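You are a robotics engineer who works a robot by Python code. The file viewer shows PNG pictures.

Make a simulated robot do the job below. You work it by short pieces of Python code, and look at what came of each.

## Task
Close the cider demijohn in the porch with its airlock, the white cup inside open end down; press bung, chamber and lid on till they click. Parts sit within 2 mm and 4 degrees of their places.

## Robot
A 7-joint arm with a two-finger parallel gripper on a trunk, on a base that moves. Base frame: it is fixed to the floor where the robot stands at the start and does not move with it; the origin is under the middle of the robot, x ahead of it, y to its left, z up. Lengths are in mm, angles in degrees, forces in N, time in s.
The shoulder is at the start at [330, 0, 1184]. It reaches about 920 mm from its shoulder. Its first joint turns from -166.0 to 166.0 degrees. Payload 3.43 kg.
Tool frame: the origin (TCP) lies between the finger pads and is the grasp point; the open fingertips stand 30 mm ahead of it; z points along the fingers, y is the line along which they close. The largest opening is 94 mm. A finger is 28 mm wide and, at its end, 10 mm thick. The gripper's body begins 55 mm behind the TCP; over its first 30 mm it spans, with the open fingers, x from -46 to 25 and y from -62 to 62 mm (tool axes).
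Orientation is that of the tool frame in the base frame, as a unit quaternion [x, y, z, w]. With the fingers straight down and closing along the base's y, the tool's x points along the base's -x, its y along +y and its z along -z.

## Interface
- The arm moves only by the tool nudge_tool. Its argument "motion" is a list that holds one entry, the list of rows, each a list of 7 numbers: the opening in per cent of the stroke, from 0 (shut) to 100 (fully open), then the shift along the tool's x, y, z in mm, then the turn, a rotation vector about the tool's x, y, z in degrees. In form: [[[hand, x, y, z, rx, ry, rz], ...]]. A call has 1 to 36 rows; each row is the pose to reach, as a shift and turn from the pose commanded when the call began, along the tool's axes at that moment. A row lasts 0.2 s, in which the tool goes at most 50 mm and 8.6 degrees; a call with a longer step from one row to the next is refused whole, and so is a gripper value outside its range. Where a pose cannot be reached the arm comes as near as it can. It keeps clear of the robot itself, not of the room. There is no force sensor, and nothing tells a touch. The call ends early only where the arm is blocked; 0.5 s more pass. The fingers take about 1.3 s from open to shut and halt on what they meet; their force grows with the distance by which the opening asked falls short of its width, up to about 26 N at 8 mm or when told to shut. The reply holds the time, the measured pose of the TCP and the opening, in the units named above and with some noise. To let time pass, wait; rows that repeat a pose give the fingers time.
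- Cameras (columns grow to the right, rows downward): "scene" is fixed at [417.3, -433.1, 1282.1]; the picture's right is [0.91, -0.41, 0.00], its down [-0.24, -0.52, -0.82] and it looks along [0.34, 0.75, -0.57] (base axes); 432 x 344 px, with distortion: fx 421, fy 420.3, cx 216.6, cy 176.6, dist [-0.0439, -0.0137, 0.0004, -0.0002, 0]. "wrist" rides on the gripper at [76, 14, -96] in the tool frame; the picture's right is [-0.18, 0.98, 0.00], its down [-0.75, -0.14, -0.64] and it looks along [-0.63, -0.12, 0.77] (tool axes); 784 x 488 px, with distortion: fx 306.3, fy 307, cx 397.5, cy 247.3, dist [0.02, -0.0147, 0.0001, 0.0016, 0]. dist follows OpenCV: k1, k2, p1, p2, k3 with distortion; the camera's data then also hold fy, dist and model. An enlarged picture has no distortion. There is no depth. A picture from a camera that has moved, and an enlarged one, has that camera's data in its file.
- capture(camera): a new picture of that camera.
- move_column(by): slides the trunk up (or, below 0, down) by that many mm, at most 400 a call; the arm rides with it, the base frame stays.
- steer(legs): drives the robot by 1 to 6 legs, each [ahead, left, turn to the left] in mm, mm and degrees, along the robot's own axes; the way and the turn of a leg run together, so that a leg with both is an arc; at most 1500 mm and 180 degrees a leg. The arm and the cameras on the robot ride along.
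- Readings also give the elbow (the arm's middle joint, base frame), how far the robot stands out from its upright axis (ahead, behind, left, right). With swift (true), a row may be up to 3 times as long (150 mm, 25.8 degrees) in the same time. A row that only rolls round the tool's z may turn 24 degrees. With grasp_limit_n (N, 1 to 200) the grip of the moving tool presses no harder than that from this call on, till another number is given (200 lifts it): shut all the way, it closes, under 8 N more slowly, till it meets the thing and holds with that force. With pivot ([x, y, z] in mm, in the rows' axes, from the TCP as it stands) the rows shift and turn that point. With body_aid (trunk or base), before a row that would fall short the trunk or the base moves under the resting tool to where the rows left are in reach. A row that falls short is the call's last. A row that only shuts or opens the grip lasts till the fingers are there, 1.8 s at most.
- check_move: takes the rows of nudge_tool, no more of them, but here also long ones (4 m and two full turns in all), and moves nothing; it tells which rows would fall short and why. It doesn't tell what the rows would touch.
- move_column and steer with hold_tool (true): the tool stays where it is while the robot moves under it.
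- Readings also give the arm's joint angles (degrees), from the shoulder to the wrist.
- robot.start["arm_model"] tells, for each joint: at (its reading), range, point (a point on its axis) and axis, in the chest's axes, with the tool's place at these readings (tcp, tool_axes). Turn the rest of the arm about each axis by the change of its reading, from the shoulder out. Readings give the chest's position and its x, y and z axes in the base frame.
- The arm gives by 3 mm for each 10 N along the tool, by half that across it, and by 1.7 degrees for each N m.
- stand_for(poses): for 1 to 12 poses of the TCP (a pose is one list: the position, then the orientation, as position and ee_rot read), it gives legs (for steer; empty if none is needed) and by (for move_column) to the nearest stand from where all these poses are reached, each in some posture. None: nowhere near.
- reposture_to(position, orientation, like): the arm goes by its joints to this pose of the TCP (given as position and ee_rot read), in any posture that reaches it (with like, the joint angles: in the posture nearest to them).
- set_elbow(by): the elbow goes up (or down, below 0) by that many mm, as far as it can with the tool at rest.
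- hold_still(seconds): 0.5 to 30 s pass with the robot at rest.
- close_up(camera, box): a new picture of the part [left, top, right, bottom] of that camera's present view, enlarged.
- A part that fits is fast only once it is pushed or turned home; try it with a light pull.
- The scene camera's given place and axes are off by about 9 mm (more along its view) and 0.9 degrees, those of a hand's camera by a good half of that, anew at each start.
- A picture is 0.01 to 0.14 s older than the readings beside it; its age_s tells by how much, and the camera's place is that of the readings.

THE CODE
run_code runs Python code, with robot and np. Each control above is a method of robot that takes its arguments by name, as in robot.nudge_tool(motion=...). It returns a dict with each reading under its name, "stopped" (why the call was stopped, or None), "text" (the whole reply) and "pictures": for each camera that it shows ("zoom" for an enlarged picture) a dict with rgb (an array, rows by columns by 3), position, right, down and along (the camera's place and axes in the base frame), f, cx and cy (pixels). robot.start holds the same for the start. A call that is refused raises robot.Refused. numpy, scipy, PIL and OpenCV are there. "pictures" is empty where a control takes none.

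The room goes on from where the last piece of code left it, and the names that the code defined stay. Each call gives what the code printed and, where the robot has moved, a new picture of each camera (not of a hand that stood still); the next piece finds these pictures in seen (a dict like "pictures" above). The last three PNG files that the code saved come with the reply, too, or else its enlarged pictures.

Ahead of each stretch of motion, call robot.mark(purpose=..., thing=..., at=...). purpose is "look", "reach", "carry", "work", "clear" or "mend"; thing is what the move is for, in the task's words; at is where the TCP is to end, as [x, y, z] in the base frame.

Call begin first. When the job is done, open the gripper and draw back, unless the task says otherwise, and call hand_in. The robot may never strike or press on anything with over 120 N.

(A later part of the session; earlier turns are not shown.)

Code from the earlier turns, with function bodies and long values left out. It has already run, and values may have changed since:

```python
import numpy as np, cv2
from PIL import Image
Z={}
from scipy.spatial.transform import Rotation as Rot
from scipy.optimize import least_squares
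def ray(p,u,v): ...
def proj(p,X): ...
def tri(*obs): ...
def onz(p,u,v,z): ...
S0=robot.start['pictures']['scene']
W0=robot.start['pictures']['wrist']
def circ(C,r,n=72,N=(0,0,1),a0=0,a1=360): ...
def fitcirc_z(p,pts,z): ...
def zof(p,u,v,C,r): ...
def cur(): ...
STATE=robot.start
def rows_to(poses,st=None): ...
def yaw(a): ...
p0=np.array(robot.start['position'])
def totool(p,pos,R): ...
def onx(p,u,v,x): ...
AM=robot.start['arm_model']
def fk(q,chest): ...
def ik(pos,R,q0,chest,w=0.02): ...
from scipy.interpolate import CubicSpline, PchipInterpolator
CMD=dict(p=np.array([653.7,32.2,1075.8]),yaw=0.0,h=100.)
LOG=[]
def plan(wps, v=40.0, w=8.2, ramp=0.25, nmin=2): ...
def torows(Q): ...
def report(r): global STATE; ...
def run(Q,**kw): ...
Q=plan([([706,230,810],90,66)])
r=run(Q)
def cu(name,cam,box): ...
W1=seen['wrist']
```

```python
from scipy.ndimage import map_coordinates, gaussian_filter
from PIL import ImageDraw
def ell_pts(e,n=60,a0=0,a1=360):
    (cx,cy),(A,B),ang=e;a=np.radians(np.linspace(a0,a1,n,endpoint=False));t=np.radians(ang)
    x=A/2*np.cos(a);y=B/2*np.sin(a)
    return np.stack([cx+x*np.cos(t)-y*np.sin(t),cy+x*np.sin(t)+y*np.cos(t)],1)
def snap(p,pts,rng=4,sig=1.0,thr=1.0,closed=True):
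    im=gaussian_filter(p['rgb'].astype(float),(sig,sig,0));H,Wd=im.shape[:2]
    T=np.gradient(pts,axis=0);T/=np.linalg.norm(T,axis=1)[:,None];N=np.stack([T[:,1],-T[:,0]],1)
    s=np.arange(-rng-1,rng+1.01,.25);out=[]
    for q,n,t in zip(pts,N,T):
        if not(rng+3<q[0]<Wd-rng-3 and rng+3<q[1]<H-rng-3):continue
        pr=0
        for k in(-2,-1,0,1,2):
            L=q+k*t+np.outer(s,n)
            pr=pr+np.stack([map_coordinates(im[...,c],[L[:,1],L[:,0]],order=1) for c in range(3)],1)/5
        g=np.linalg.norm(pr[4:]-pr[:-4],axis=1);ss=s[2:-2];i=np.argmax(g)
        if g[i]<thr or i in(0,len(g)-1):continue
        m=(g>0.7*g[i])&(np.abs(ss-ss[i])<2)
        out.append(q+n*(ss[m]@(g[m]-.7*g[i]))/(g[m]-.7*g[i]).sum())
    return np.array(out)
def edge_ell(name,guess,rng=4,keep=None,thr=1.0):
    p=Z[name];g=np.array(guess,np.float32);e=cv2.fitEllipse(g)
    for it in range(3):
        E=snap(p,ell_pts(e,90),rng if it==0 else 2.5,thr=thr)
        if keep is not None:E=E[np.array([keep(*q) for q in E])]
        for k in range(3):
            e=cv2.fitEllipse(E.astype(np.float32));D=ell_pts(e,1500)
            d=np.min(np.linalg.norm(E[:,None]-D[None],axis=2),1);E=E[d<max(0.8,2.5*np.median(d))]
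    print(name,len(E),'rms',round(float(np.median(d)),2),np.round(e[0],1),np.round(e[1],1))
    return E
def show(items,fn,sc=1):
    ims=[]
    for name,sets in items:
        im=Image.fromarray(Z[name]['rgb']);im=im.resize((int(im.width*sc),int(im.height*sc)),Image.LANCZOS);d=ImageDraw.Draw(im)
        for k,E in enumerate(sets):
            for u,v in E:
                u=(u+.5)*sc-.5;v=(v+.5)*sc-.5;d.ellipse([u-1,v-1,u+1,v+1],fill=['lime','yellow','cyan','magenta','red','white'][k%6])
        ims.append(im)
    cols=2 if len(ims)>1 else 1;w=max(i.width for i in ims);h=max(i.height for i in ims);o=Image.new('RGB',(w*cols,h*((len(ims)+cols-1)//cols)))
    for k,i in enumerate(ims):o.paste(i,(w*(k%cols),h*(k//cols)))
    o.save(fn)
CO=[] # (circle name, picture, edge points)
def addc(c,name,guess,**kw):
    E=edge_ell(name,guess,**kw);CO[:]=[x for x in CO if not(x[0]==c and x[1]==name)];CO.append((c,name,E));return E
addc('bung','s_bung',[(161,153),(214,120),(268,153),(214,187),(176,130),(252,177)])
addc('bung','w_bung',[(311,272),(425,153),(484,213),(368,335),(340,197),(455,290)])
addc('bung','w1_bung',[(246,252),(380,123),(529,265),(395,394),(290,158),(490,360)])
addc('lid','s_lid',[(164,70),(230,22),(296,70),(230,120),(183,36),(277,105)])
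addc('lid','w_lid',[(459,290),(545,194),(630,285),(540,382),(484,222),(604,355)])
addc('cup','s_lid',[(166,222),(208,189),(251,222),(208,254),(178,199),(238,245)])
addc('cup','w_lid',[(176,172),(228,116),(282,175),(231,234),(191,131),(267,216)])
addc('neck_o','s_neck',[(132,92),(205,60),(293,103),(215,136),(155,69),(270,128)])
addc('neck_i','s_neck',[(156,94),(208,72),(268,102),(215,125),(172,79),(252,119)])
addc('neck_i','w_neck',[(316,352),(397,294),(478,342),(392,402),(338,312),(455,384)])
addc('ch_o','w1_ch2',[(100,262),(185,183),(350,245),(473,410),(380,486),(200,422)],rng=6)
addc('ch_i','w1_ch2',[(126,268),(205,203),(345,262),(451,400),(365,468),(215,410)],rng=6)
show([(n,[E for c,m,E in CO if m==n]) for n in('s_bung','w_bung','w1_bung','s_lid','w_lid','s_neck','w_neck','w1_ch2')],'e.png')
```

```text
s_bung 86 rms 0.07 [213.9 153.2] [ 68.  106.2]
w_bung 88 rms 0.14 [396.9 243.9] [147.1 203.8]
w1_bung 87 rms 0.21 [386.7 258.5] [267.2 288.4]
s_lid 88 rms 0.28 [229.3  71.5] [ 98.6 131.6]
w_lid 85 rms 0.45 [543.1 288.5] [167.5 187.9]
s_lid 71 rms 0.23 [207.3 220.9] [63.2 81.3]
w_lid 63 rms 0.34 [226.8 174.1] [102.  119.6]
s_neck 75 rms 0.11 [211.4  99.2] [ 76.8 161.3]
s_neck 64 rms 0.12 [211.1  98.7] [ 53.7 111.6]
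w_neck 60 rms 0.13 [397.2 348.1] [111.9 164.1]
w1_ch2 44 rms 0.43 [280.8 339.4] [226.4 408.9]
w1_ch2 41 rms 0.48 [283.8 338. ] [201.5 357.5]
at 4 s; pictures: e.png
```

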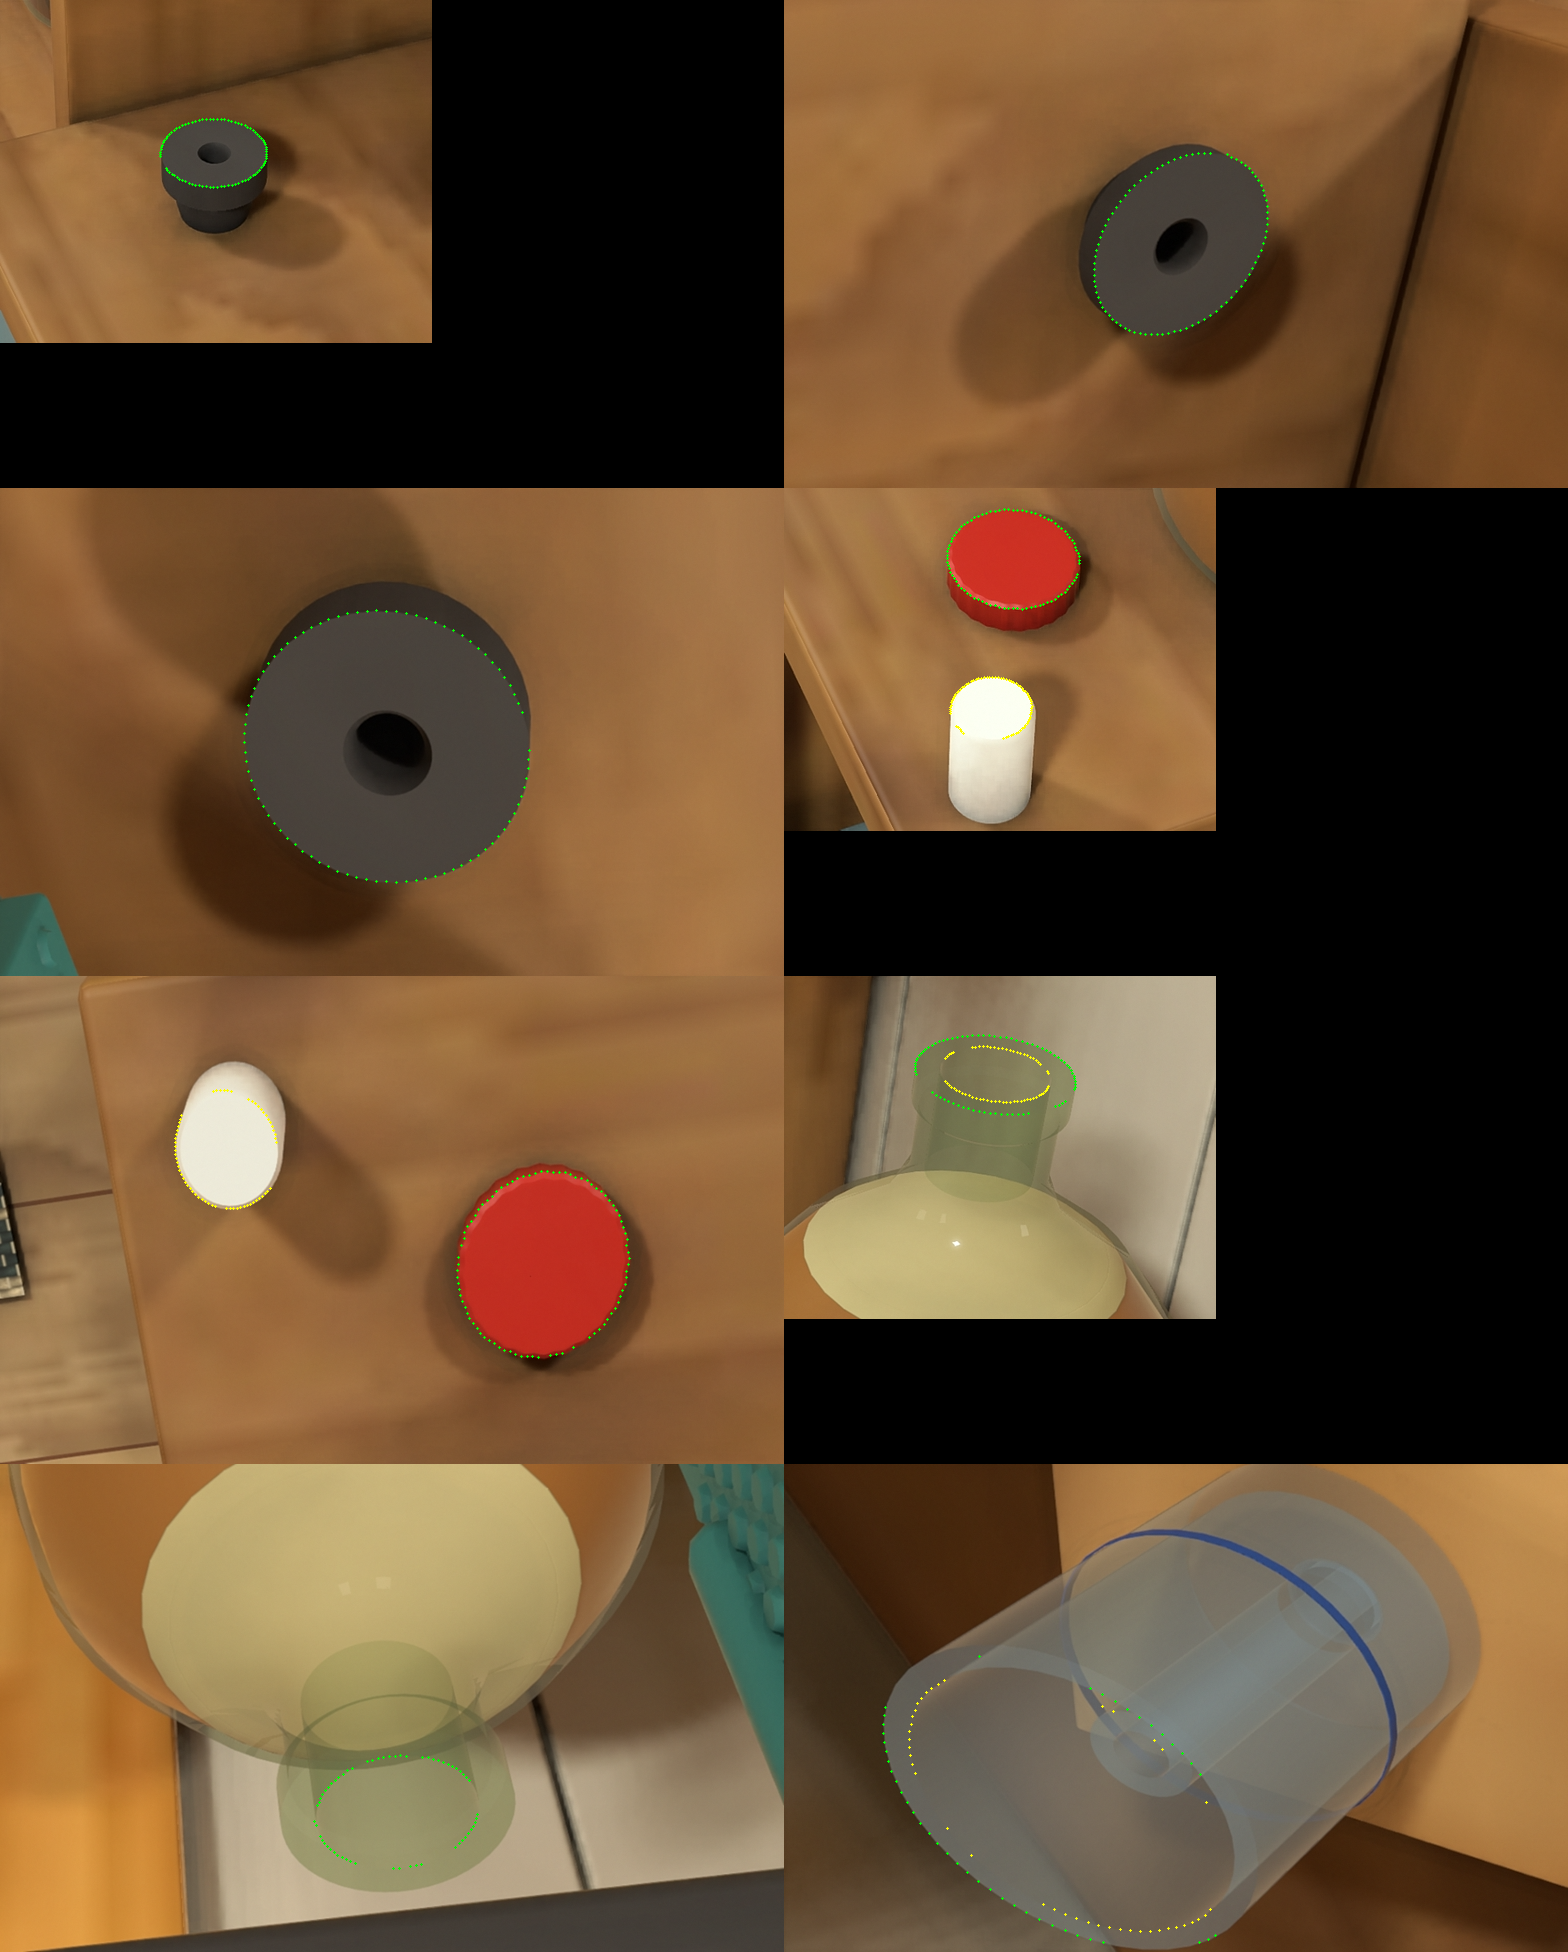

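```python
CO[:]=[x for x in CO if not x[0].startswith('ch_')]
def reg(name,p,cam,st):
    p=dict(p);p['cam']=cam;p['state']=st;Z[name]=p
reg('W0',W0,'wrist',robot.start);reg('S0',S0,'scene',robot.start);reg('W1',W1,'wrist',STATE);reg('S1',seen['scene'],'scene',STATE)
def camR(p): return Rot.from_matrix(np.stack([p['right'],p['down'],p['along']],1))
def mount_of(p):
    st=p['state'];Rt=Rot.from_quat(st['ee_rot']);return Rt.inv().apply(p['position']-st['position']),Rt.inv()*camR(p)
for n in('W0','W1'):
    t,R=mount_of(Z[n]);print(t,np.degrees(R.as_rotvec()))
M0t=np.array([76,14.4,-95.8]);M0R=Rot.from_quat([mount_of(Z[n])[1].as_quat() for n in('W0','W1')]).mean()
TOOL={}  # time -> tool pose prior
def addstop(name):
    p=Z[name];st=p['state'];R=camR(p)*M0R.inv();t1=p['position']-R.apply(M0t)
    TOOL[st['time_s']]=((t1+np.array(st['position']))/2,R)
addstop('W0');addstop('W1')
PO=[('A','w1_ch',577,193),('A','w_fR',392,46),('A','s1_ch',110,248),('A0','w1_ch',636,145),('A0','w_fR',362,5),('A0','s1_ch',105,325),
    ('C','w1_ch',553,440),('C','w_fR',551,119),('C','s1_ch',120,143)]
# finger corners: (sx,sy,picture,u,v)
FO=[(1,-1,'w_fL',415,72),(-1,-1,'w_fL',520,298),(1,1,'w_fR',269,76),(1,-1,'w1_f',106,164),(-1,-1,'w1_f',168,321),(1,1,'w1_f',597,85),
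    (1,1,'s1_grip',165,275),(1,-1,'s1_grip',296,241),(-1,-1,'s1_grip',272,218),(1,1,'s_grip',107,243),(-1,1,'s_grip',161,234)]
SO=[(k,'W0',(u-.5)/2,(v-.5)/2) for k,(u,v) in enumerate(((344,714),(504,698),(941,655),(1146,636)))]+[(3,'s_grip',91,41),(2,'s_grip',108,52),(1,'s_grip',153,80),(0,'s_grip',172,92),(3,'s1_grip',159,118),(2,'s1_grip',196,109),(0,'s1_grip',317,82)]
PAR=dict(wc=np.zeros(6),sc=np.zeros(6),fing=np.array([13.,0.7]),screw=np.array([25,-59,23,42.,0]),
  bung=np.array([714,245,695,19.5]),lid=np.array([698,83,668,21.5]),cup=np.array([655,12,690,12.2]),neck=np.array([828,63,938,22,15.]),
  A=np.array([780,190,690.]),A0=np.array([780,190,660.]),C=np.array([800,250,690.]))
def toolpose(P,st):
    t,R=TOOL[st['time_s']];d=P.get('d%s'%st['time_s'],np.zeros(6))
    return t+d[:3],Rot.from_rotvec(np.radians(d[3:]))*R
def cal(name,P=None):
    P=P or PAR;p=Z[name];q={k:p[k] for k in('f','cx','cy','fy','dist','rgb') if k in p}
    if p['cam']=='wrist':
        t,R=toolpose(P,p['state']);c=P['wc'];q['position']=t+R.apply(M0t+c[:3]);Rc=R*Rot.from_rotvec(np.radians(c[3:]))*M0R
    else:
        c=P['sc'];q['position']=S0['position']+c[:3];Rc=Rot.from_rotvec(np.radians(c[3:]))*camR(S0)
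    q['right'],q['down'],q['along']=Rc.as_matrix().T;return q
CDEF={'neck_o':lambda P,st:(P['neck'][:3],P['neck'][3],(0,0,1)),'neck_i':lambda P,st:(P['neck'][:3],P['neck'][4],(0,0,1))}
def getc(P,c,st):
    return CDEF[c](P,st) if c in CDEF else (P[c][:3],P[c][3],(0,0,1))
def cres(q,E,C,r,N):
    N=np.array(N,float)
    def g(E):
        d=np.outer((E[:,0]-q['cx'])/q['f'],q['right'])+np.outer((E[:,1]-q['cy'])/q['f'],q['down'])+q['along']
        X=q['position']+d*(((C-q['position'])@N)/(d@N))[:,None];return np.linalg.norm(X-C,axis=1)-r
    g0=g(E);return g0/np.hypot(g(E+[1,0])-g0,g(E+[0,1])-g0)
EXTRA=[]
def resid(P,verbose=False):
    out=[];cache={}
    def cq(n):
        if n not in cache:cache[n]=cal(n,P)
        return cache[n]
    for c,n,E in CO:
        e=cres(cq(n),E,*getc(P,c,Z[n]['state']));s=1.5 if c in('lid','cup') else .6
        out.append(e/s*np.sqrt(8/len(E)))
        if verbose:print(c,n,'rms px %.2f'%np.sqrt((e**2).mean()))
    for c,n,u,v in PO:
        e=proj(cq(n),P[c])[0]-[u,v];out.append(e/1.5)
        if verbose:print(c,n,e)
    for sx,sy,n,u,v in FO:
        st=Z[n]['state'];t,R=toolpose(P,st);X=t+R.apply([sx*P['fing'][0],sy*(st['width']/2+P['fing'][1]),30])
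        e=proj(cq(n),X)[0]-[u,v];out.append(e/(4 if Z[n]['cam']=='wrist' else 1.5))
        if verbose:print('f',sx,sy,n,e)
    for k,n,u,v in SO:
        st=Z[n]['state'];t,R=toolpose(P,st);s=P['screw'];X=t+R.apply([s[0],s[4]+[-s[3],-s[2],s[2],s[3]][k],s[1]])
        e=proj(cq(n),X)[0]-[u,v];out.append(e/1.2)
        if verbose:print('screw',k,n,e)
    out+=[P['wc']/[4,4,4,.6,.6,.6],P['sc']/[9,9,9,.9,.9,.9],[P['screw'][4]/1.]]
    for k in P:
        if k[0]=='d' and k[1].isdigit():out.append(P[k]/[.4,.4,.4,.06,.06,.06])
    for f in EXTRA:out.append(np.atleast_1d(f(P)))
    return np.concatenate(out)
def solve(verbose=False,free=None):
    for t in TOOL:PAR.setdefault('d%s'%t,np.zeros(6))
    keys=[k for k in PAR if free is None or k in free];idx=np.cumsum([0]+[len(PAR[k]) for k in keys])
    def un(x):
        P=dict(PAR);P.update({k:x[idx[i]:idx[i+1]] for i,k in enumerate(keys)});return P
    s=least_squares(lambda x:resid(un(x)),np.concatenate([PAR[k] for k in keys]),loss='soft_l1',f_scale=2.,x_scale='jac',max_nfev=40)
    PAR.update(un(s.x.copy()));sd=np.sqrt(np.diag(np.linalg.pinv(s.jac.T@s.jac)))
    if verbose:resid(PAR,True)
    print('cost',round(s.cost,1))
    for i,k in enumerate(keys):
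        if not(k[0]=='d' and k[1].isdigit()) or verbose:print(k,PAR[k],'+-',sd[idx[i]:idx[i+1]])
solve(True)
```

```text
[ 77.11  14.91 -95.28] [-28.95 -34.68  96.15]
[ 75.02  14.44 -96.07] [-28.93 -34.85  95.98]
bung s_bung rms px 0.11
bung w_bung rms px 0.14
bung w1_bung rms px 0.15
lid s_lid rms px 0.59
lid w_lid rms px 0.68
cup s_lid rms px 1.16
cup w_lid rms px 1.22
neck_o s_neck rms px 0.16
neck_i s_neck rms px 0.23
neck_i w_neck rms px 0.23
A w1_ch [-0.13  0.27]
A w_fR [-0.42  0.28]
A s1_ch [-0.64  0.23]
A0 w1_ch [-0.95  0.68]
A0 w_fR [-0.76 -0.43]
A0 s1_ch [-1.22  0.41]
C w1_ch [-0.31 -0.03]
C w_fR [ 0.27 -1.08]
C s1_ch [ 0.76 -0.22]
f 1 -1 w_fL [-0.28  2.63]
f -1 -1 w_fL [-0.87 -0.32]
f 1 1 w_fR [-0.29 -2.66]
f 1 -1 w1_f [0.17 0.49]
f -1 -1 w1_f [-1.1 -4.4]
f 1 1 w1_f [-0.85 -2.5 ]
f 1 1 s1_grip [0.51 0.5 ]
f 1 -1 s1_grip [-0.7   0.81]
f -1 -1 s1_grip [-0.15 -4.29]
f 1 1 s_grip [ 1.47 -0.18]
f -1 1 s_grip [-0.12 -0.41]
screw 0 W0 [0.77 0.62]
screw 1 W0 [0.07 0.51]
screw 2 W0 [-0.14 -0.09]
screw 3 W0 [-0.27 -0.54]
screw 3 s_grip [-0.35 -0.69]
screw 2 s_grip [-0.54 -0.8 ]
screw 1 s_grip [-0.74  0.22]
screw 0 s_grip [0.36 1.25]
screw 3 s1_grip [ 0.05 -0.32]
screw 2 s1_grip [-0.14  0.33]
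screw 0 s1_grip [ 1.34 -0.43]
cost 20.4
wc [-2.67  2.94 -2.24  0.45 -0.26 -0.27] +- [0.55 0.38 0.61 0.08 0.1  0.15]
sc [ 1.45 -1.05  1.4  -1.35  0.09 -0.4 ] +- [1.89 2.23 1.25 0.11 0.09 0.16]
fing [13.58  0.99] +- [0.23 0.28]
screw [ 24.36 -64.42  21.54  39.2    0.18] +- [0.42 0.54 0.24 0.35 0.28]
bung [734.02 263.84 651.88  20.85] +- [0.54 0.63 1.01 0.07]
lid [713.14  84.41 632.89  22.67] +- [0.63 0.53 1.12 0.13]
cup [666.15   9.16 661.78  12.55] +- [0.67 0.53 1.09 0.11]
neck [848.23  64.77 920.61  22.89  15.9 ] +- [0.82 0.61 0.66 0.13 0.08]
A [817.27 213.56 661.84] +- [0.87 0.8  1.44]
A0 [818.02 214.48 621.19] +- [0.9  0.84 1.57]
C [854.62 271.74 661.39] +- [1.19 1.15 1.73]
d0.0 [ 0.25  0.04  0.07  0.02 -0.   -0.02] +- [0.39 0.38 0.39 0.06 0.06 0.06]
d3.6 [-0.25 -0.04 -0.07 -0.   -0.01  0.  ] +- [0.39 0.38 0.39 0.06 0.06 0.06]
at 4 s; pictures: none, as the robot has not moved
```

```python
print('wrist only nominal',tri((Z['w_bung'],397,246),(Z['w1_bung'],388,265)))
def zat(q,u,v,C,r):
    # heights at which the ray meets the upright cylinder (near side)
    o,d=ray(q,u,v);a=d[:2]@d[:2];w=o[:2]-C[:2];b=w@d[:2];c=w@w-r*r;D=b*b-a*c
    return o[2]+d[2]*(-b-np.sqrt(max(D,0)))/a
b=PAR['bung'];q=cal('s_bung')
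print('flange bottom',zat(q,214,211,b,b[3]),zat(cal('w1_bung'),388,93,b,b[3]))
for r_ in(12.5,13,13.5,14):print(r_,'bung bottom',zat(q,212,233,b,r_))
def radat(q,u,v,C):
    o,d=ray(q,u,v);n=np.array([-d[1],d[0]])/np.linalg.norm(d[:2]);t=(C[:2]-o[:2])@d[:2]/(d[:2]@d[:2]);return round(float((o[:2]-C[:2])@n),2),round(float(o[2]+t*d[2]),1)
print('plug sides',[radat(q,*uv,b) for uv in((177,203),(181,216),(249,205),(245,218))])
print('lid bottom',zat(cal('s_lid'),228,143,PAR['lid'],22.8),'cup bottom',zat(cal('s_lid'),206,336,PAR['cup'],12.9))
print('cup sides',[radat(cal('s_lid'),*uv,PAR['cup']) for uv in((166,230),(164,300),(251,230),(247,305))])
q=cal('w1_f');print('shelf',onz(q,443,246,621),onz(q,155,277,621),'table edge',onz(q,600,227,621))
print('wall corner',onz(cal('W1'),178,222,621),onz(cal('W1'),160,200,621))
print('table',[onz(cal('s_all'),*uv,621) for uv in((143,331),(369,247),(57,142))])
# chamber
q=cal('w1_ch2');qs=cal('s1_ch')
for z in(715,720,725,730):
    print(z,fitcirc_z(q,[(100,262),(130,200),(473,410),(380,486),(200,422),(455,455)],z),fitcirc_z(qs,[(166,74),(180,58),(205,51),(225,52),(185,97)],z))
print('base',fitcirc_z(q,[(697,185),(640,65),(545,5),(680,235)],661.7))
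print('demijohn',[radat(cal('s_all'),*uv,PAR['neck']) for uv in((202,200),(341,130),(213,110))])
```

```text
wrist only nominal (array([744.56, 284.43, 596.46]), [2.4, 2.4])
flange bottom 639.7181582503813 639.9322942901252
12.5 bung bottom 621.020428592663
13 bung bottom 621.4607749209353
13.5 bung bottom 621.9010699155082
14 bung bottom 622.3413190916135
plug sides [(14.67, 626.1), (13.12, 619.2), (-14.02, 625.1), (-12.49, 618.2)]
lid bottom 622.0538493613385 cup bottom 621.8526748408315
cup sides [(12.9, 656.3), (12.71, 621.9), (-13.43, 659.0), (-13.77, 622.4)]
shelf [703.06 339.92 621.  ] [802.85 335.19 621.  ] table edge [650.74 341.59 621.  ]
wall corner [975.32 314.6  621.  ] [976.25 284.76 621.  ]
table [array([626.07, -28.25, 621.  ]), array([956.53, -37.3 , 621.  ]), array([650.1 , 341.58, 621.  ])]
715 (array([871.27, 226.49,  19.57]), np.float64(0.049026995785769856)) (array([870.64, 232.8 ,  18.22]), np.float64(0.47717180685050664))
720 (array([866.55, 224.69,  19.07]), np.float64(0.047760749858372975)) (array([866.66, 226.94,  18.06]), np.float64(0.4729750459437696))
725 (array([861.82, 222.9 ,  18.56]), np.float64(0.04649450389495513)) (array([862.69, 221.07,  17.9 ]), np.float64(0.4687782853106981))
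730 (array([857.1 , 221.1 ,  18.06]), np.float64(0.045228257965924)) (array([858.71, 215.2 ,  17.74]), np.float64(0.4645815245826377))
base (array([865.2 , 224.08,  18.97]), np.float64(0.020253141314199752))
demijohn [(79.91, 647.5), (-77.35, 806.1), (77.44, 803.1)]
at 4 s; pictures: none, as the robot has not moved
```

```python
p=cu('s1_wrist','scene',[110,10,310,170])
q=cal('s1_wrist');P,t,A=fk(STATE['joint angles'],np.array(STATE['chest position']));print(P,t)
ax6=np.cross([0,0,1],P[5]-P[3]);ax6/=np.linalg.norm(ax6);print(ax6)
show([('s1_wrist',[proj(q,P[5]+np.outer(np.arange(-80,81,10),ax6)),proj(q,circ(P[5],50)),proj(q,circ(P[6],50)),proj(q,circ(P[6]-[0,0,30],50)),proj(q,[[703,340,z] for z in range(621,1100,10)])])],'e.png',3)
```

```text
[[ 331.1     0.5  1282.8 ]
 [ 331.11    0.49 1182.8 ]
 [ 338.77  102.25 1138.41]
 [ 393.88  335.87 1032.53]
 [ 504.04  345.24 1016.56]
 [ 707.07  231.22 1014.95]
 [ 706.99  231.1   944.95]] [706.84 230.88 809.95]
[ 0.32  0.95 -0.  ]
at 4 s; pictures: s1_wrist.png, e.png
```

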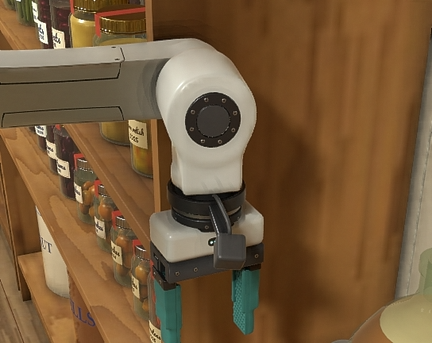

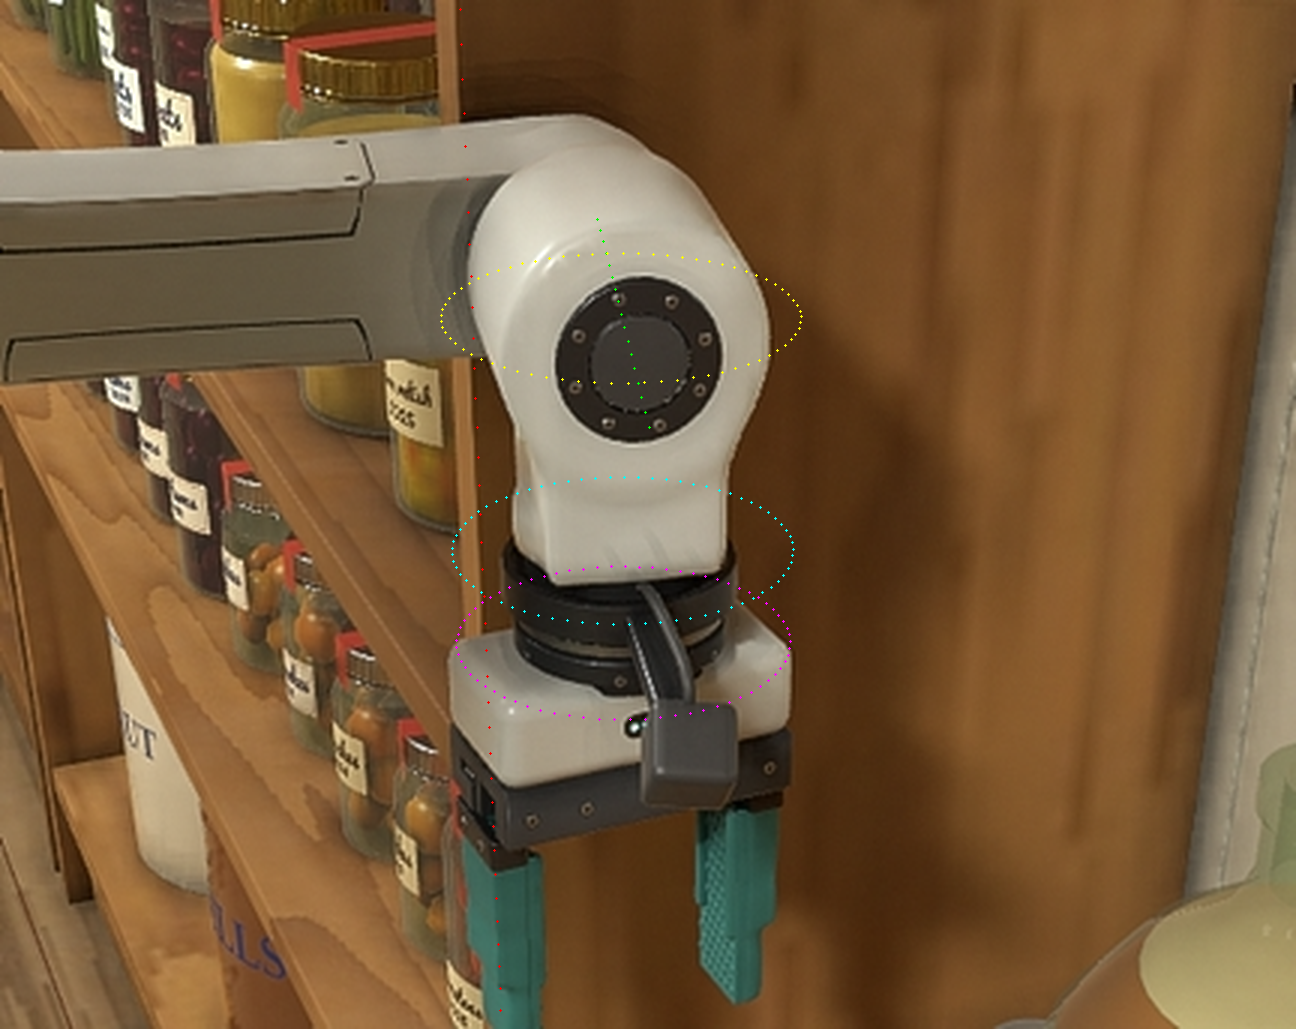

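```python
def fk2(q,chest):
    pts=np.array(AM['point'],float);ax=np.array(AM['axis'],float);ax/=np.linalg.norm(ax,axis=1)[:,None]
    for i in range(6):
        R=Rot.from_rotvec(ax[i]*np.radians(q[i]-AM['at'][i]));o=pts[i].copy()
        pts[i+1:]=R.apply(pts[i+1:]-o)+o;ax[i+1:]=R.apply(ax[i+1:])
    return pts+chest,ax
ch=np.array(STATE['chest position']);qn=np.array(STATE['joint angles'])
P,ax=fk2(qn,ch);n6=-ax[5];print(ax[4],ax[5])
q=cal('s1_wrist')
def onplane(q,u,v,X,N):
    o,d=ray(q,u,v);return o+d*((X-o)@N)/(d@N)
for off in(38,42,46):
    a=onplane(q,370/3,182/3,P[5]+off*n6,n6);b_=onplane(q,370/3,358/3,P[5]+off*n6,n6);print(off,a[2]-P[5][2],b_[2]-P[5][2])
for dz in(22,26,30):
    print(dz,[round((onz(q,u/3,v/3,P[5][2]+dz)-P[5])@n6,1) for u,v in((360,140),(570,115),(50,150))])
def shelfd(X):
    X=np.atleast_2d(X);c,s=np.cos(np.radians(-2.6)),np.sin(np.radians(-2.6));d=X[:,:2]-[703,339]
    u=d@[c,s];v=d@[-s,c]
    return np.where((u>0)&(v>0),-np.minimum(u,v),np.hypot(np.minimum(u,0),np.minimum(v,0)))
def clear(qj,chest,half=27):
    P,ax=fk2(qj,chest);a5,a6=ax[4],ax[5];up=np.cross(a5,a6);E=P[4]+a5*((P[5]-P[4])@a5)
    X=[E+a5*t+a6*s*half+up*k*28 for t in np.arange(-330,31,10) for s in(-1,1) for k in(-1,1)]
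    X+=[P[5]+a6*s*45+42*(np.cos(t)*a5+np.sin(t)*up) for s in(-1,1) for t in np.arange(0,6.3,.3)]
    return round(float(shelfd(np.array(X)).min()),1)
print('now',clear(qn,ch))
def ori(a,t=0): return yaw(a)*Rot.from_euler('y',t,degrees=True)
for t in(0,-10,-12,-15,-18):
    R=ori(90,t);tip=np.array([734,264,643.]);pos=tip-R.apply([0,0,30]);qq=ik(pos,R,qn,ch);print(t,R.apply([0,0,1]),qq,clear(qq,ch),fk2(qq,ch)[0][3])
def ik_el(pos,R,q0,chest,j3):
    def f(q):
        P,t,A=fk(q,chest)
        return np.r_[t-pos,300*(A-R.as_matrix().T).ravel(),q[2]-j3]
    s=least_squares(f,q0);return s.x,s.cost
for dz in(0,60):
  qq=qn
  for j3 in(90,75,60,110,130,145):
    qq,c=ik_el(np.array([865,224,730.]),yaw(0),qn,ch+[0,0,dz],j3);print(dz,j3,qq,round(c,2),clear(qq,ch+[0,0,dz]),fk2(qq,ch+[0,0,dz])[0][3])
```

```text
[ 0.97 -0.23 -0.01] [-0.23 -0.97  0.  ]
38 28.123154111948907 -22.581062231128044
42 26.844554379227702 -24.129311778122428
46 25.565954646506725 -25.677561325116812
22 [np.float64(96.6), np.float64(110.2), np.float64(102.8)]
26 [np.float64(83.4), np.float64(96.8), np.float64(89.5)]
30 [np.float64(70.2), np.float64(83.5), np.float64(76.3)]
now 12.4
0 [ 0.  0. -1.] [-80.12  57.61  97.88  74.56 -59.88 -75.28 -90.7 ] -19.2 [421.03 300.   979.81]
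-10 [ 0.    0.17 -0.98] [ -78.09   59.41  101.46   79.96  -50.68  -76.87 -101.36] 14.8 [432.22 301.66 987.67]
-12 [ 0.    0.21 -0.98] [ -77.54   59.67  102.1    80.83  -48.82  -77.48 -103.37] 20.9 [435.17 301.33 988.72]
-15 [ 0.    0.26 -0.97] [ -76.64   59.98  103.01   82.    -46.06  -78.57 -106.27] 29.9 [439.96 300.44 989.97]
-18 [ 0.    0.31 -0.95] [ -75.64   60.23  103.9    83.    -43.35  -79.82 -109.05] 38.7 [445.18 299.06 990.84]
0 90 [-56.2   65.22  90.    54.74 -69.35 -76.    -1.09] 0.0 15.0 [ 549.63  259.52 1027.39]
0 75 [-56.03  57.87  75.    56.11 -55.44 -83.42   2.23] 0.0 13.5 [539.58 245.08 993.82]
0 60 [-54.    51.02  60.    57.96 -42.32 -89.76   6.78] 0.0 12.3 [533.82 224.27 964.1 ]
0 110 [-53.91  74.9  110.    53.98 -88.96 -65.15  -2.96] 0.0 14.9 [ 568.58  266.45 1073.83]
0 130 [ -49.29   83.56  130.     54.7  -110.04  -54.13   -1.2 ] 0.0 15.0 [ 591.57  259.09 1117.32]
0 145 [ -44.56   89.06  145.     56.46 -127.43  -46.24    3.11] 0.0 12.3 [ 610.14  245.02 1146.04]
60 90 [-52.03  60.88  90.    44.27 -68.76 -69.61   3.91] 0.0 12.2 [ 560.08  232.89 1062.35]
60 75 [-52.04  54.98  75.    45.67 -54.78 -75.56   6.53] 0.0 11.4 [ 550.    222.14 1037.96]
60 60 [-50.52  49.32  60.    47.57 -41.71 -80.8   10.18] 0.0 10.7 [ 542.79  206.44 1015.26]
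60 110 [-50.05  68.53 110.    43.46 -88.65 -61.02   2.43] 0.0 12.8 [ 576.78  238.92 1095.15]
60 130 [ -46.28   75.49  130.     44.18 -110.12  -52.17    3.75] 0.0 12.0 [ 595.92  235.78 1126.55]
60 145 [ -42.41   80.1   145.     45.99 -127.72  -45.59    7.13] 0.0 10.3 [ 611.55  227.46 1148.78]
at 4 s; pictures: none, as the robot has not moved
```

```python
CMD['tilt']=0.
def plan(wps,v=40.,w=8.0,ramp=0.25,nmin=2):
    # wps: (pos,yaw,tilt,hand)
    P=np.array([[*CMD['p'],CMD['yaw'],CMD['tilt'],CMD['h']]]+[[*p,y,t,h] for p,y,t,h in wps],float)
    cost=lambda A:np.maximum(np.linalg.norm(np.diff(A[:,:3],axis=0),axis=1)/v,np.linalg.norm(np.diff(A[:,3:5],axis=0),axis=1)/w)+1e-9
    s=np.r_[0,np.cumsum(cost(P))]
    f=PchipInterpolator(s,P) if len(P)>2 else (lambda t:P[0]+np.outer(np.asarray(t)/s[-1],P[1]-P[0]))
    ss=np.linspace(0,s[-1],600);c=np.r_[0,np.cumsum(cost(f(ss)))]
    n=max(nmin,int(np.ceil(c[-1]/(1-ramp))))
    t=np.arange(1,n+1)/n;vm=1/(1-ramp)
    u=np.where(t<ramp,vm*t*t/(2*ramp),np.where(t>1-ramp,1-vm*(1-t)**2/(2*ramp),vm*(t-ramp/2))) if ramp>0 else t
    out=f(np.interp(u*c[-1],c,ss));out[-1]=P[-1]
    return out
def torows(Q):
    R0=ori(CMD['yaw'],CMD['tilt'])
    return [[float(np.clip(q[5],0,100)),*map(float,R0.inv().apply(q[:3]-CMD['p'])),*map(float,np.degrees((R0.inv()*ori(q[3],q[4])).as_rotvec()))] for q in Q]
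def report(r):
    global STATE
    STATE=r;LOG.append((r,dict(CMD)))
    R=Rot.from_quat(r['ee_rot'])
    print('t',r['time_s'],'stopped',r['stopped'],'pos',r['position'],'cmd',CMD['p'],'err',np.array(r['position'])-CMD['p'],'roterr',np.degrees((R*ori(CMD['yaw'],CMD['tilt']).inv()).as_rotvec()),'w',r['width'])
    print('  q',r['joint angles'],'elbow',r['elbow'],'chest',r['chest position'],'base',r['robot x, y, heading'],'shelf clear',clear(np.array(r['joint angles']),np.array(r['chest position'])))
def run(Q,**kw):
    Q=np.array(Q,float)
    r=robot.nudge_tool(motion=[torows(Q)],**kw)
    CMD.update(p=Q[-1,:3].copy(),yaw=float(Q[-1,3]),tilt=float(Q[-1,4]),h=float(Q[-1,5]))
    report(r)
    if r['stopped'] or 'short' in r['text']: print(r['text'])
    return r
def sim(Q):
    qq=np.array(STATE['joint angles']);ch=np.array(STATE['chest position']);out=[]
    for x in Q:
        qq=ik(x[:3],ori(x[3],x[4]),qq,ch);out.append(clear(qq,ch))
    print(len(Q),'rows; shelf clearance',out,'end q',qq,robot.check_move(motion=[torows(Q)])['text'])
    return min(out)
def hold(h=None): return np.array([*CMD['p'],CMD['yaw'],CMD['tilt'],CMD['h'] if h is None else h])
G=np.array([734,263.8,643.])-ori(90,-13).apply([0,0,30]);print(G)
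Q=plan([(G+[-3,-8,50],90,-12,66),(G,90,-13,66)],v=25)
if sim(Q)>10:
    robot.mark(purpose='reach',thing='bung',at=G.tolist())
    r=run(Q)
    cu('w2_bung','wrist',[290,110,510,247]);cu('s2_bung','scene',[176,165,248,222]);cu('w2_ch','wrist',[0,130,300,317])
```

```text
[734.   257.05 672.23]
8 rows; shelf clearance [15.2, 19.1, 23.2, 25.6, 25.8, 25.1, 24.5, 24.3] end q [ -77.24   59.79  102.43   81.26  -47.9   -77.82 -104.39] every row is in reach
t 5.7 stopped None pos [734.6, 257.5, 673.9] cmd [734.   257.05 672.23] err [0.6  0.45 1.67] roterr [-0.09 -0.09  0.07] w 62.1
  q [-77.1, 59.6, 101.9, 81.1, -47.7, -78.1, -104.3] elbow [437.4, 300.5, 989.6] chest [330.0, 0.6, 1184.5] base [0.3, 3.7, -0.1] shelf clear 24.3
at 6 s; pictures: scene, wrist, w2_bung.png, s2_bung.png, w2_ch.png
```

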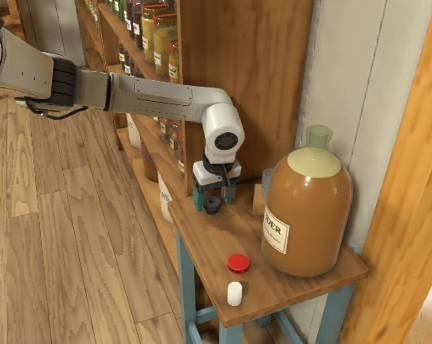

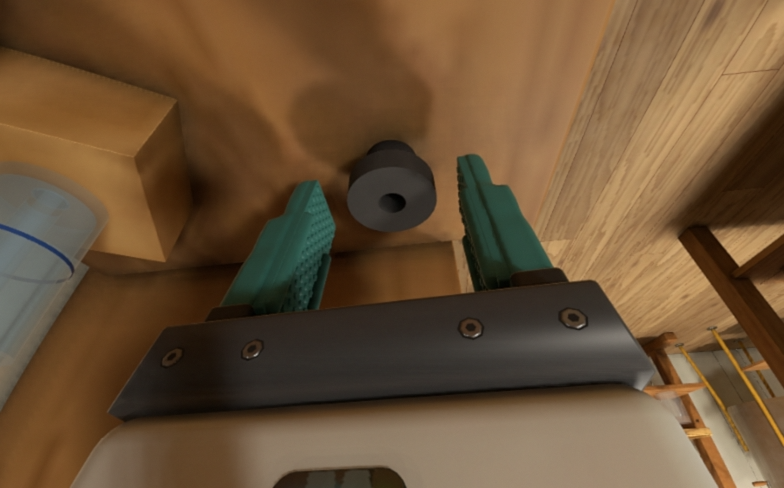

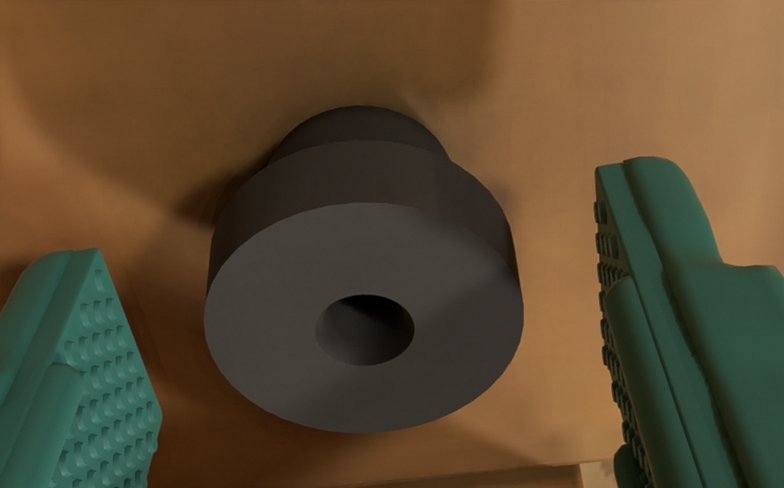

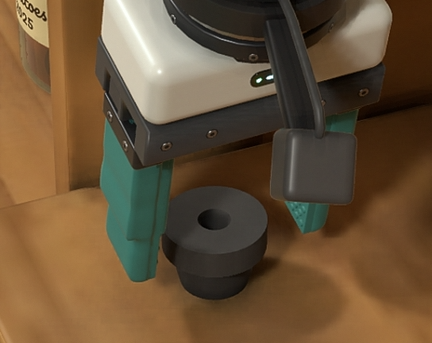

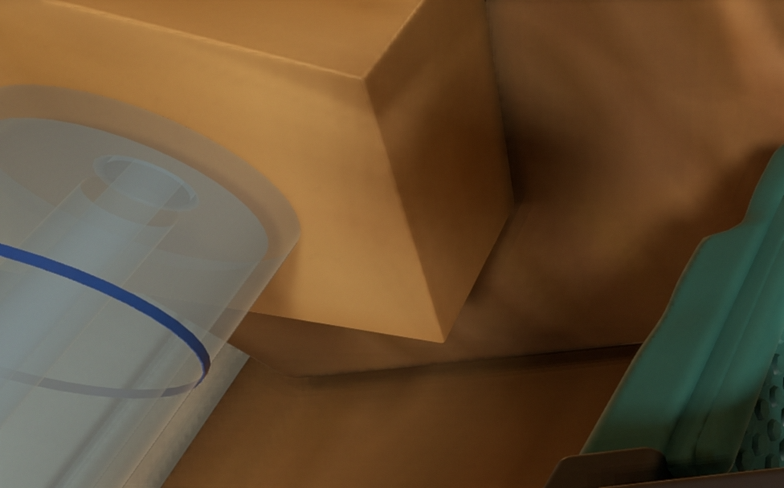

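```python
print(mount_of(Z['w2_bung'])[0],np.degrees(mount_of(Z['w2_bung'])[1].as_rotvec()))
def addstop(name,wt=0.65):
    p=Z[name];st=p['state'];R=camR(p)*M0R.inv();t1=p['position']-R.apply(M0t)
    print('stop',st['time_s'],'cam-derived',t1,'read',st['position'],'cmd',p.get('cmd',{}).get('p'))
    TOOL[st['time_s']]=(wt*t1+(1-wt)*np.array(st['position']),R)
addstop('w2_bung')
def snapc(c,name,rng=5,keep=None,thr=1.0,add=True,C=None,n=90):
    q=cal(name);C=C or getc(PAR,c,Z[name]['state'])
    pts=proj(q,circ(C[0],C[1],n,C[2]))[:-1]
    if keep is not None:
        pass
    E=snap(Z[name],pts,rng,thr=thr)
    if keep is not None:E=E[np.array([bool(keep(*x)) for x in E])]
    # robust refit of centre (x,y,z) to drop outliers
    for k in range(3):
        s=least_squares(lambda x:np.r_[cres(q,E,C[0]+x,C[1],C[2]),x/3],np.zeros(3),loss='soft_l1',f_scale=.4)
        e=np.abs(s.fun[:-3]);E=E[e<max(.7,2.5*np.median(e))]
    print(c,name,len(E),'shift',s.x,'med',round(float(np.median(e)),2))
    if add:CO[:]=[x for x in CO if not(x[0]==c and x[1]==name)];CO.append((c,name,E))
    return E
E=addc('bung','w2_bung',[(204,318),(364,203),(524,315),(362,433),(250,237),(478,398)])
PO+=[('A','w2_ch',364,78),('C','w2_ch',444,343)]
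FO+=[(1,-1,'w2_bung',99,247),(-1,-1,'w2_bung',163,418),(1,1,'w2_bung',595,167),(1,1,'s2_bung',155,279),(1,-1,'s2_bung',304,233)]
SO+=[(3,'s2_bung',166,146),(2,'s2_bung',211,133),(0,'s2_bung',363,92)]
solve()
t,R=toolpose(PAR,STATE);print('tool',t,'tip',t+R.apply([0,0,30]),'bung top in tool',R.inv().apply(PAR['bung'][:3]-t))
q=cal('w2_bung');b=PAR['bung']
print('flange bottom',zat(q,362,140,b,b[3]),[ (r_,round(zat(q,360,105,b,r_),1)) for r_ in(12,12.5,13,13.5)],'hole',fitcirc_z(q,[(315,330),(364,294),(415,330),(365,366)],b[2]))
```

```text
[ 75.36  14.9  -94.97] [-29.11 -34.86  95.95]
stop 5.7 cam-derived [733.98 258.56 673.52] read [734.6, 257.5, 673.9] cmd [734.   257.05 672.23]
w2_bung 85 rms 0.21 [363.4 317.4] [230.6 320.1]
cost 27.9
wc [-2.17  2.91 -2.76  0.45 -0.31 -0.38] +- [0.41 0.33 0.51 0.07 0.08 0.13]
sc [ 1.08 -4.06  2.47 -1.33  0.08 -0.3 ] +- [1.67 1.8  1.06 0.09 0.07 0.13]
fing [13.74  1.12] +- [0.19 0.22]
screw [ 24.41 -64.7   21.72  39.47   0.14] +- [0.35 0.47 0.19 0.23 0.24]
bung [734.03 264.97 650.09  20.97] +- [0.35 0.52 0.66 0.05]
lid [713.4   84.65 630.93  22.79] +- [0.53 0.49 0.88 0.12]
cup [666.3    8.95 659.94  12.61] +- [0.6  0.49 0.88 0.11]
neck [849.27  65.22 919.96  23.01  15.99] +- [0.65 0.53 0.6  0.12 0.07]
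A [818.12 214.87 659.3 ] +- [0.67 0.65 0.89]
A0 [818.55 215.47 619.33] +- [0.76 0.76 1.38]
C [855.02 272.96 660.14] +- [0.77 0.82 0.91]
tool [734.36 257.74 674.06] tip [734.4  264.53 644.83] bung top in tool [-1.62  0.36 24.98]
flange bottom 638.2014577106687 [(12, np.float64(617.5)), (12.5, np.float64(618.2)), (13, np.float64(619.0)), (13.5, np.float64(619.7))] hole (array([733.92, 265.08,   6.61]), np.float64(0.02005745553910465))
at 6 s; pictures: none, as the robot has not moved
```

```python
G2=CMD['p']+[-0.3,0.4,-3.6]
robot.mark(purpose='reach',thing='bung',at=G2.tolist())
r=run([[*G2,90,-13,55],[*G2,90,-13,0]])
cu('w3_bung','wrist',[290,110,510,247]);cu('s3_bung','scene',[176,165,248,222]);addstop('w3_bung')
```

```text
t 7.2 stopped None pos [734.5, 258.0, 669.8] cmd [733.7  257.45 668.63] err [0.8  0.55 1.17] roterr [-0.01 -0.01  0.08] w 38.3
  q [-76.9, 59.3, 101.9, 80.3, -47.5, -77.7, -103.9] elbow [436.9, 299.1, 986.8] chest [330.0, 0.6, 1184.5] base [0.3, 3.7, -0.1] shelf clear 23.6
stop 7.2 cam-derived [736.33 257.15 670.55] read [734.5, 258.0, 669.8] cmd [733.7  257.45 668.63]
at 7 s; pictures: scene, wrist, w3_bung.png, s3_bung.png
```

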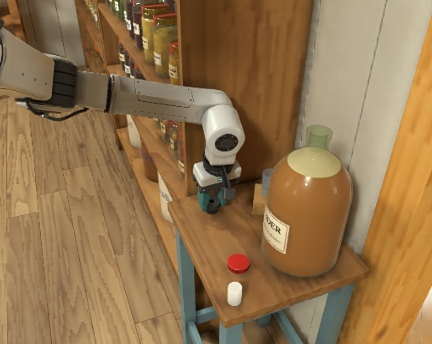

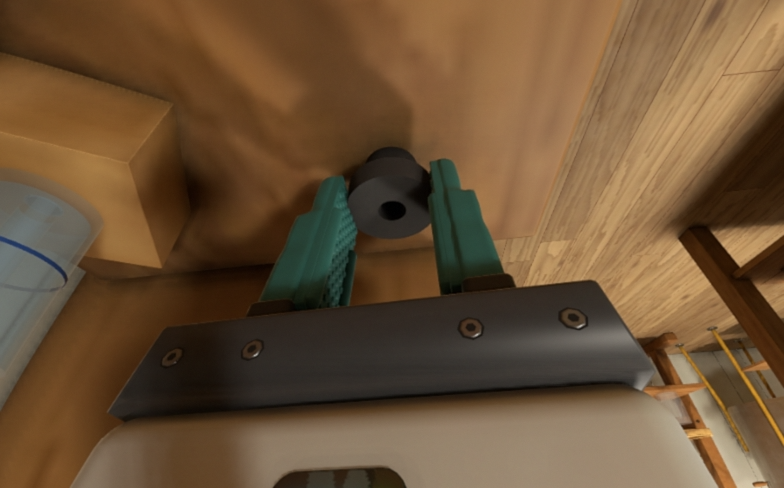

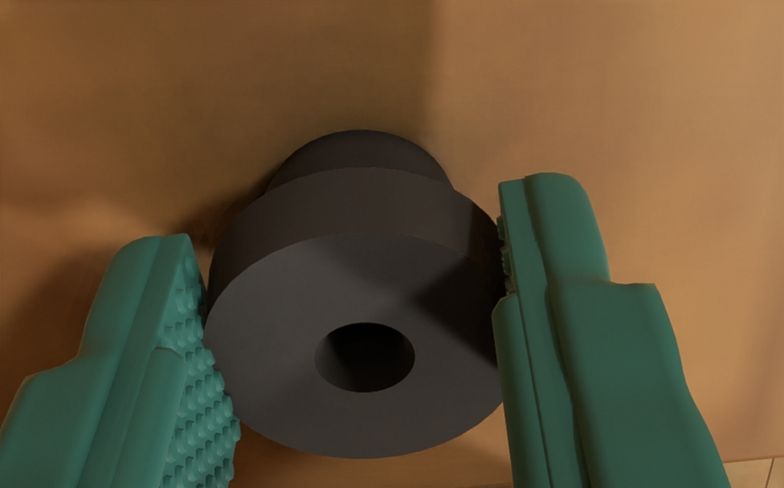

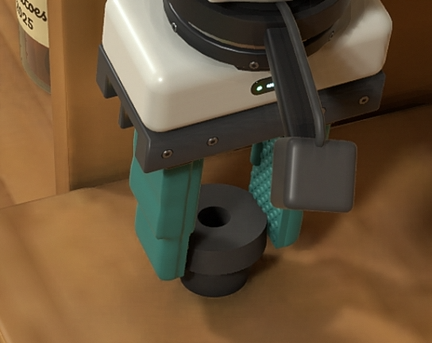

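```python
def addstop(name,wt=0.15):
    p=Z[name];st=p['state'];Rc=camR(p)*M0R.inv();t1=p['position']-Rc.apply(M0t)
    R=Rot.from_quat([Rc.as_quat(),Rot.from_quat(st['ee_rot']).as_quat()]).mean([.35,.65])
    TOOL[st['time_s']]=(wt*t1+(1-wt)*np.array(st['position']),R)
for n in('W0','W1','w2_bung','w3_bung'):addstop(n)
PO+=[]
solve()
t,R=toolpose(PAR,STATE)
def fit_held(name,circs,x0,N0,prior_tilt=3.):
    # circs: list of (edge pts, depth below the top along the axis, radius); pose in tool frame
    q=cal(name);t,R=toolpose(PAR,Z[name]['state'])
    def f(x):
        N=R.apply(Rot.from_rotvec(np.radians([x[3],x[4],0])).apply(N0));C=t+R.apply(x[:3])
        return np.concatenate([cres(q,E,C-N*d,r,N)*np.sqrt(8/len(E))/.5 for E,d,r in circs]+[x[3:5]/prior_tilt])
    s=least_squares(f,np.r_[x0,0,0],loss='soft_l1');return s.x,s.cost
N0=R.inv().apply([0,0,1]);b=PAR['bung'].copy()
Et=snapc('bung','w3_bung',rng=7,add=False,keep=lambda u,v:215<u<490)
Eh=snapc('hole','w3_bung',rng=7,add=False,C=(b[:3],6.6,(0,0,1)))
x,c=fit_held('w3_bung',[(Et,0,b[3]),(Eh,0,6.6)],R.inv().apply(b[:3]-t),N0);print('held',x,c,'static',R.inv().apply(b[:3]-t))
HB=x[:3]
T=np.array([*PAR['neck'][:2],PAR['neck'][2]+31+18])-ori(0,-13).apply(HB);print(T)
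Q=plan([([734,253,735],88,-13,0),([752,205,910],55,-13,0),([812,112,990],16,-13,0),(T,0,-13,0)],v=38)
if sim(Q)>10:
    robot.mark(purpose='carry',thing='bung',at=T.tolist())
    r=run(Q)
    cu('w4','wrist',[290,90,510,227]);cu('w4b','wrist',[290,120,510,257]);cu('s4','scene',[284,95,356,152]);addstop('w4')
```

```text
cost 27.2
wc [-2.18  2.97 -2.82  0.47 -0.28 -0.37] +- [0.41 0.33 0.51 0.07 0.08 0.13]
sc [ 1.53 -3.98  3.24 -1.39  0.08 -0.28] +- [1.66 1.79 1.06 0.09 0.07 0.13]
fing [13.75  1.14] +- [0.19 0.22]
screw [ 24.48 -64.78  21.7   39.44   0.19] +- [0.35 0.47 0.19 0.23 0.24]
bung [734.19 264.31 650.2   20.96] +- [0.34 0.52 0.64 0.05]
lid [713.62  84.01 631.24  22.78] +- [0.52 0.49 0.87 0.12]
cup [666.57   8.34 660.32  12.6 ] +- [0.59 0.48 0.87 0.11]
neck [849.5   64.95 920.22  23.    15.99] +- [0.64 0.53 0.59 0.12 0.07]
A [818.2  214.14 659.57] +- [0.66 0.65 0.87]
A0 [818.62 214.73 619.59] +- [0.75 0.77 1.38]
C [855.12 272.2  660.29] +- [0.76 0.82 0.9 ]
bung w3_bung 31 shift [ 0.48  1.59 -0.14] med 0.09
hole w3_bung 52 shift [ 0.62  2.52 -1.04] med 0.06
held [-3.58  0.05 21.56  0.07 -0.25] 2.246472468044143 static [-1.83  0.59 20.66]
[841.16  64.9  989.43]
19 rows; shelf clearance [24.4, 24.1, 23.8, 24.4, 26.3, 29.5, 33.5, 38.1, 42.6, 46.9, 50.7, 53.2, 54.8, 55.8, 56.7, 57.6, 58.0, 58.4, 58.4] end q [-57.79  85.79  83.72  97.7  -78.42 -86.7  -39.22] every row is in reach
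t 11.4 stopped None pos [842.5, 62.9, 989.3] cmd [841.16  64.9  989.43] err [ 1.34 -2.   -0.13] roterr [-0.13 -0.21  0.1 ] w 38.3
  q [-57.2, 82.3, 79.9, 97.7, -75.4, -90.6, -38.4] elbow [559.7, 286.6, 1140.2] chest [330.0, -0.5, 1182.1] base [0.3, 3.7, -0.1] shelf clear 60.9
at 11 s; pictures: scene, wrist, w4.png, w4b.png, s4.png
```

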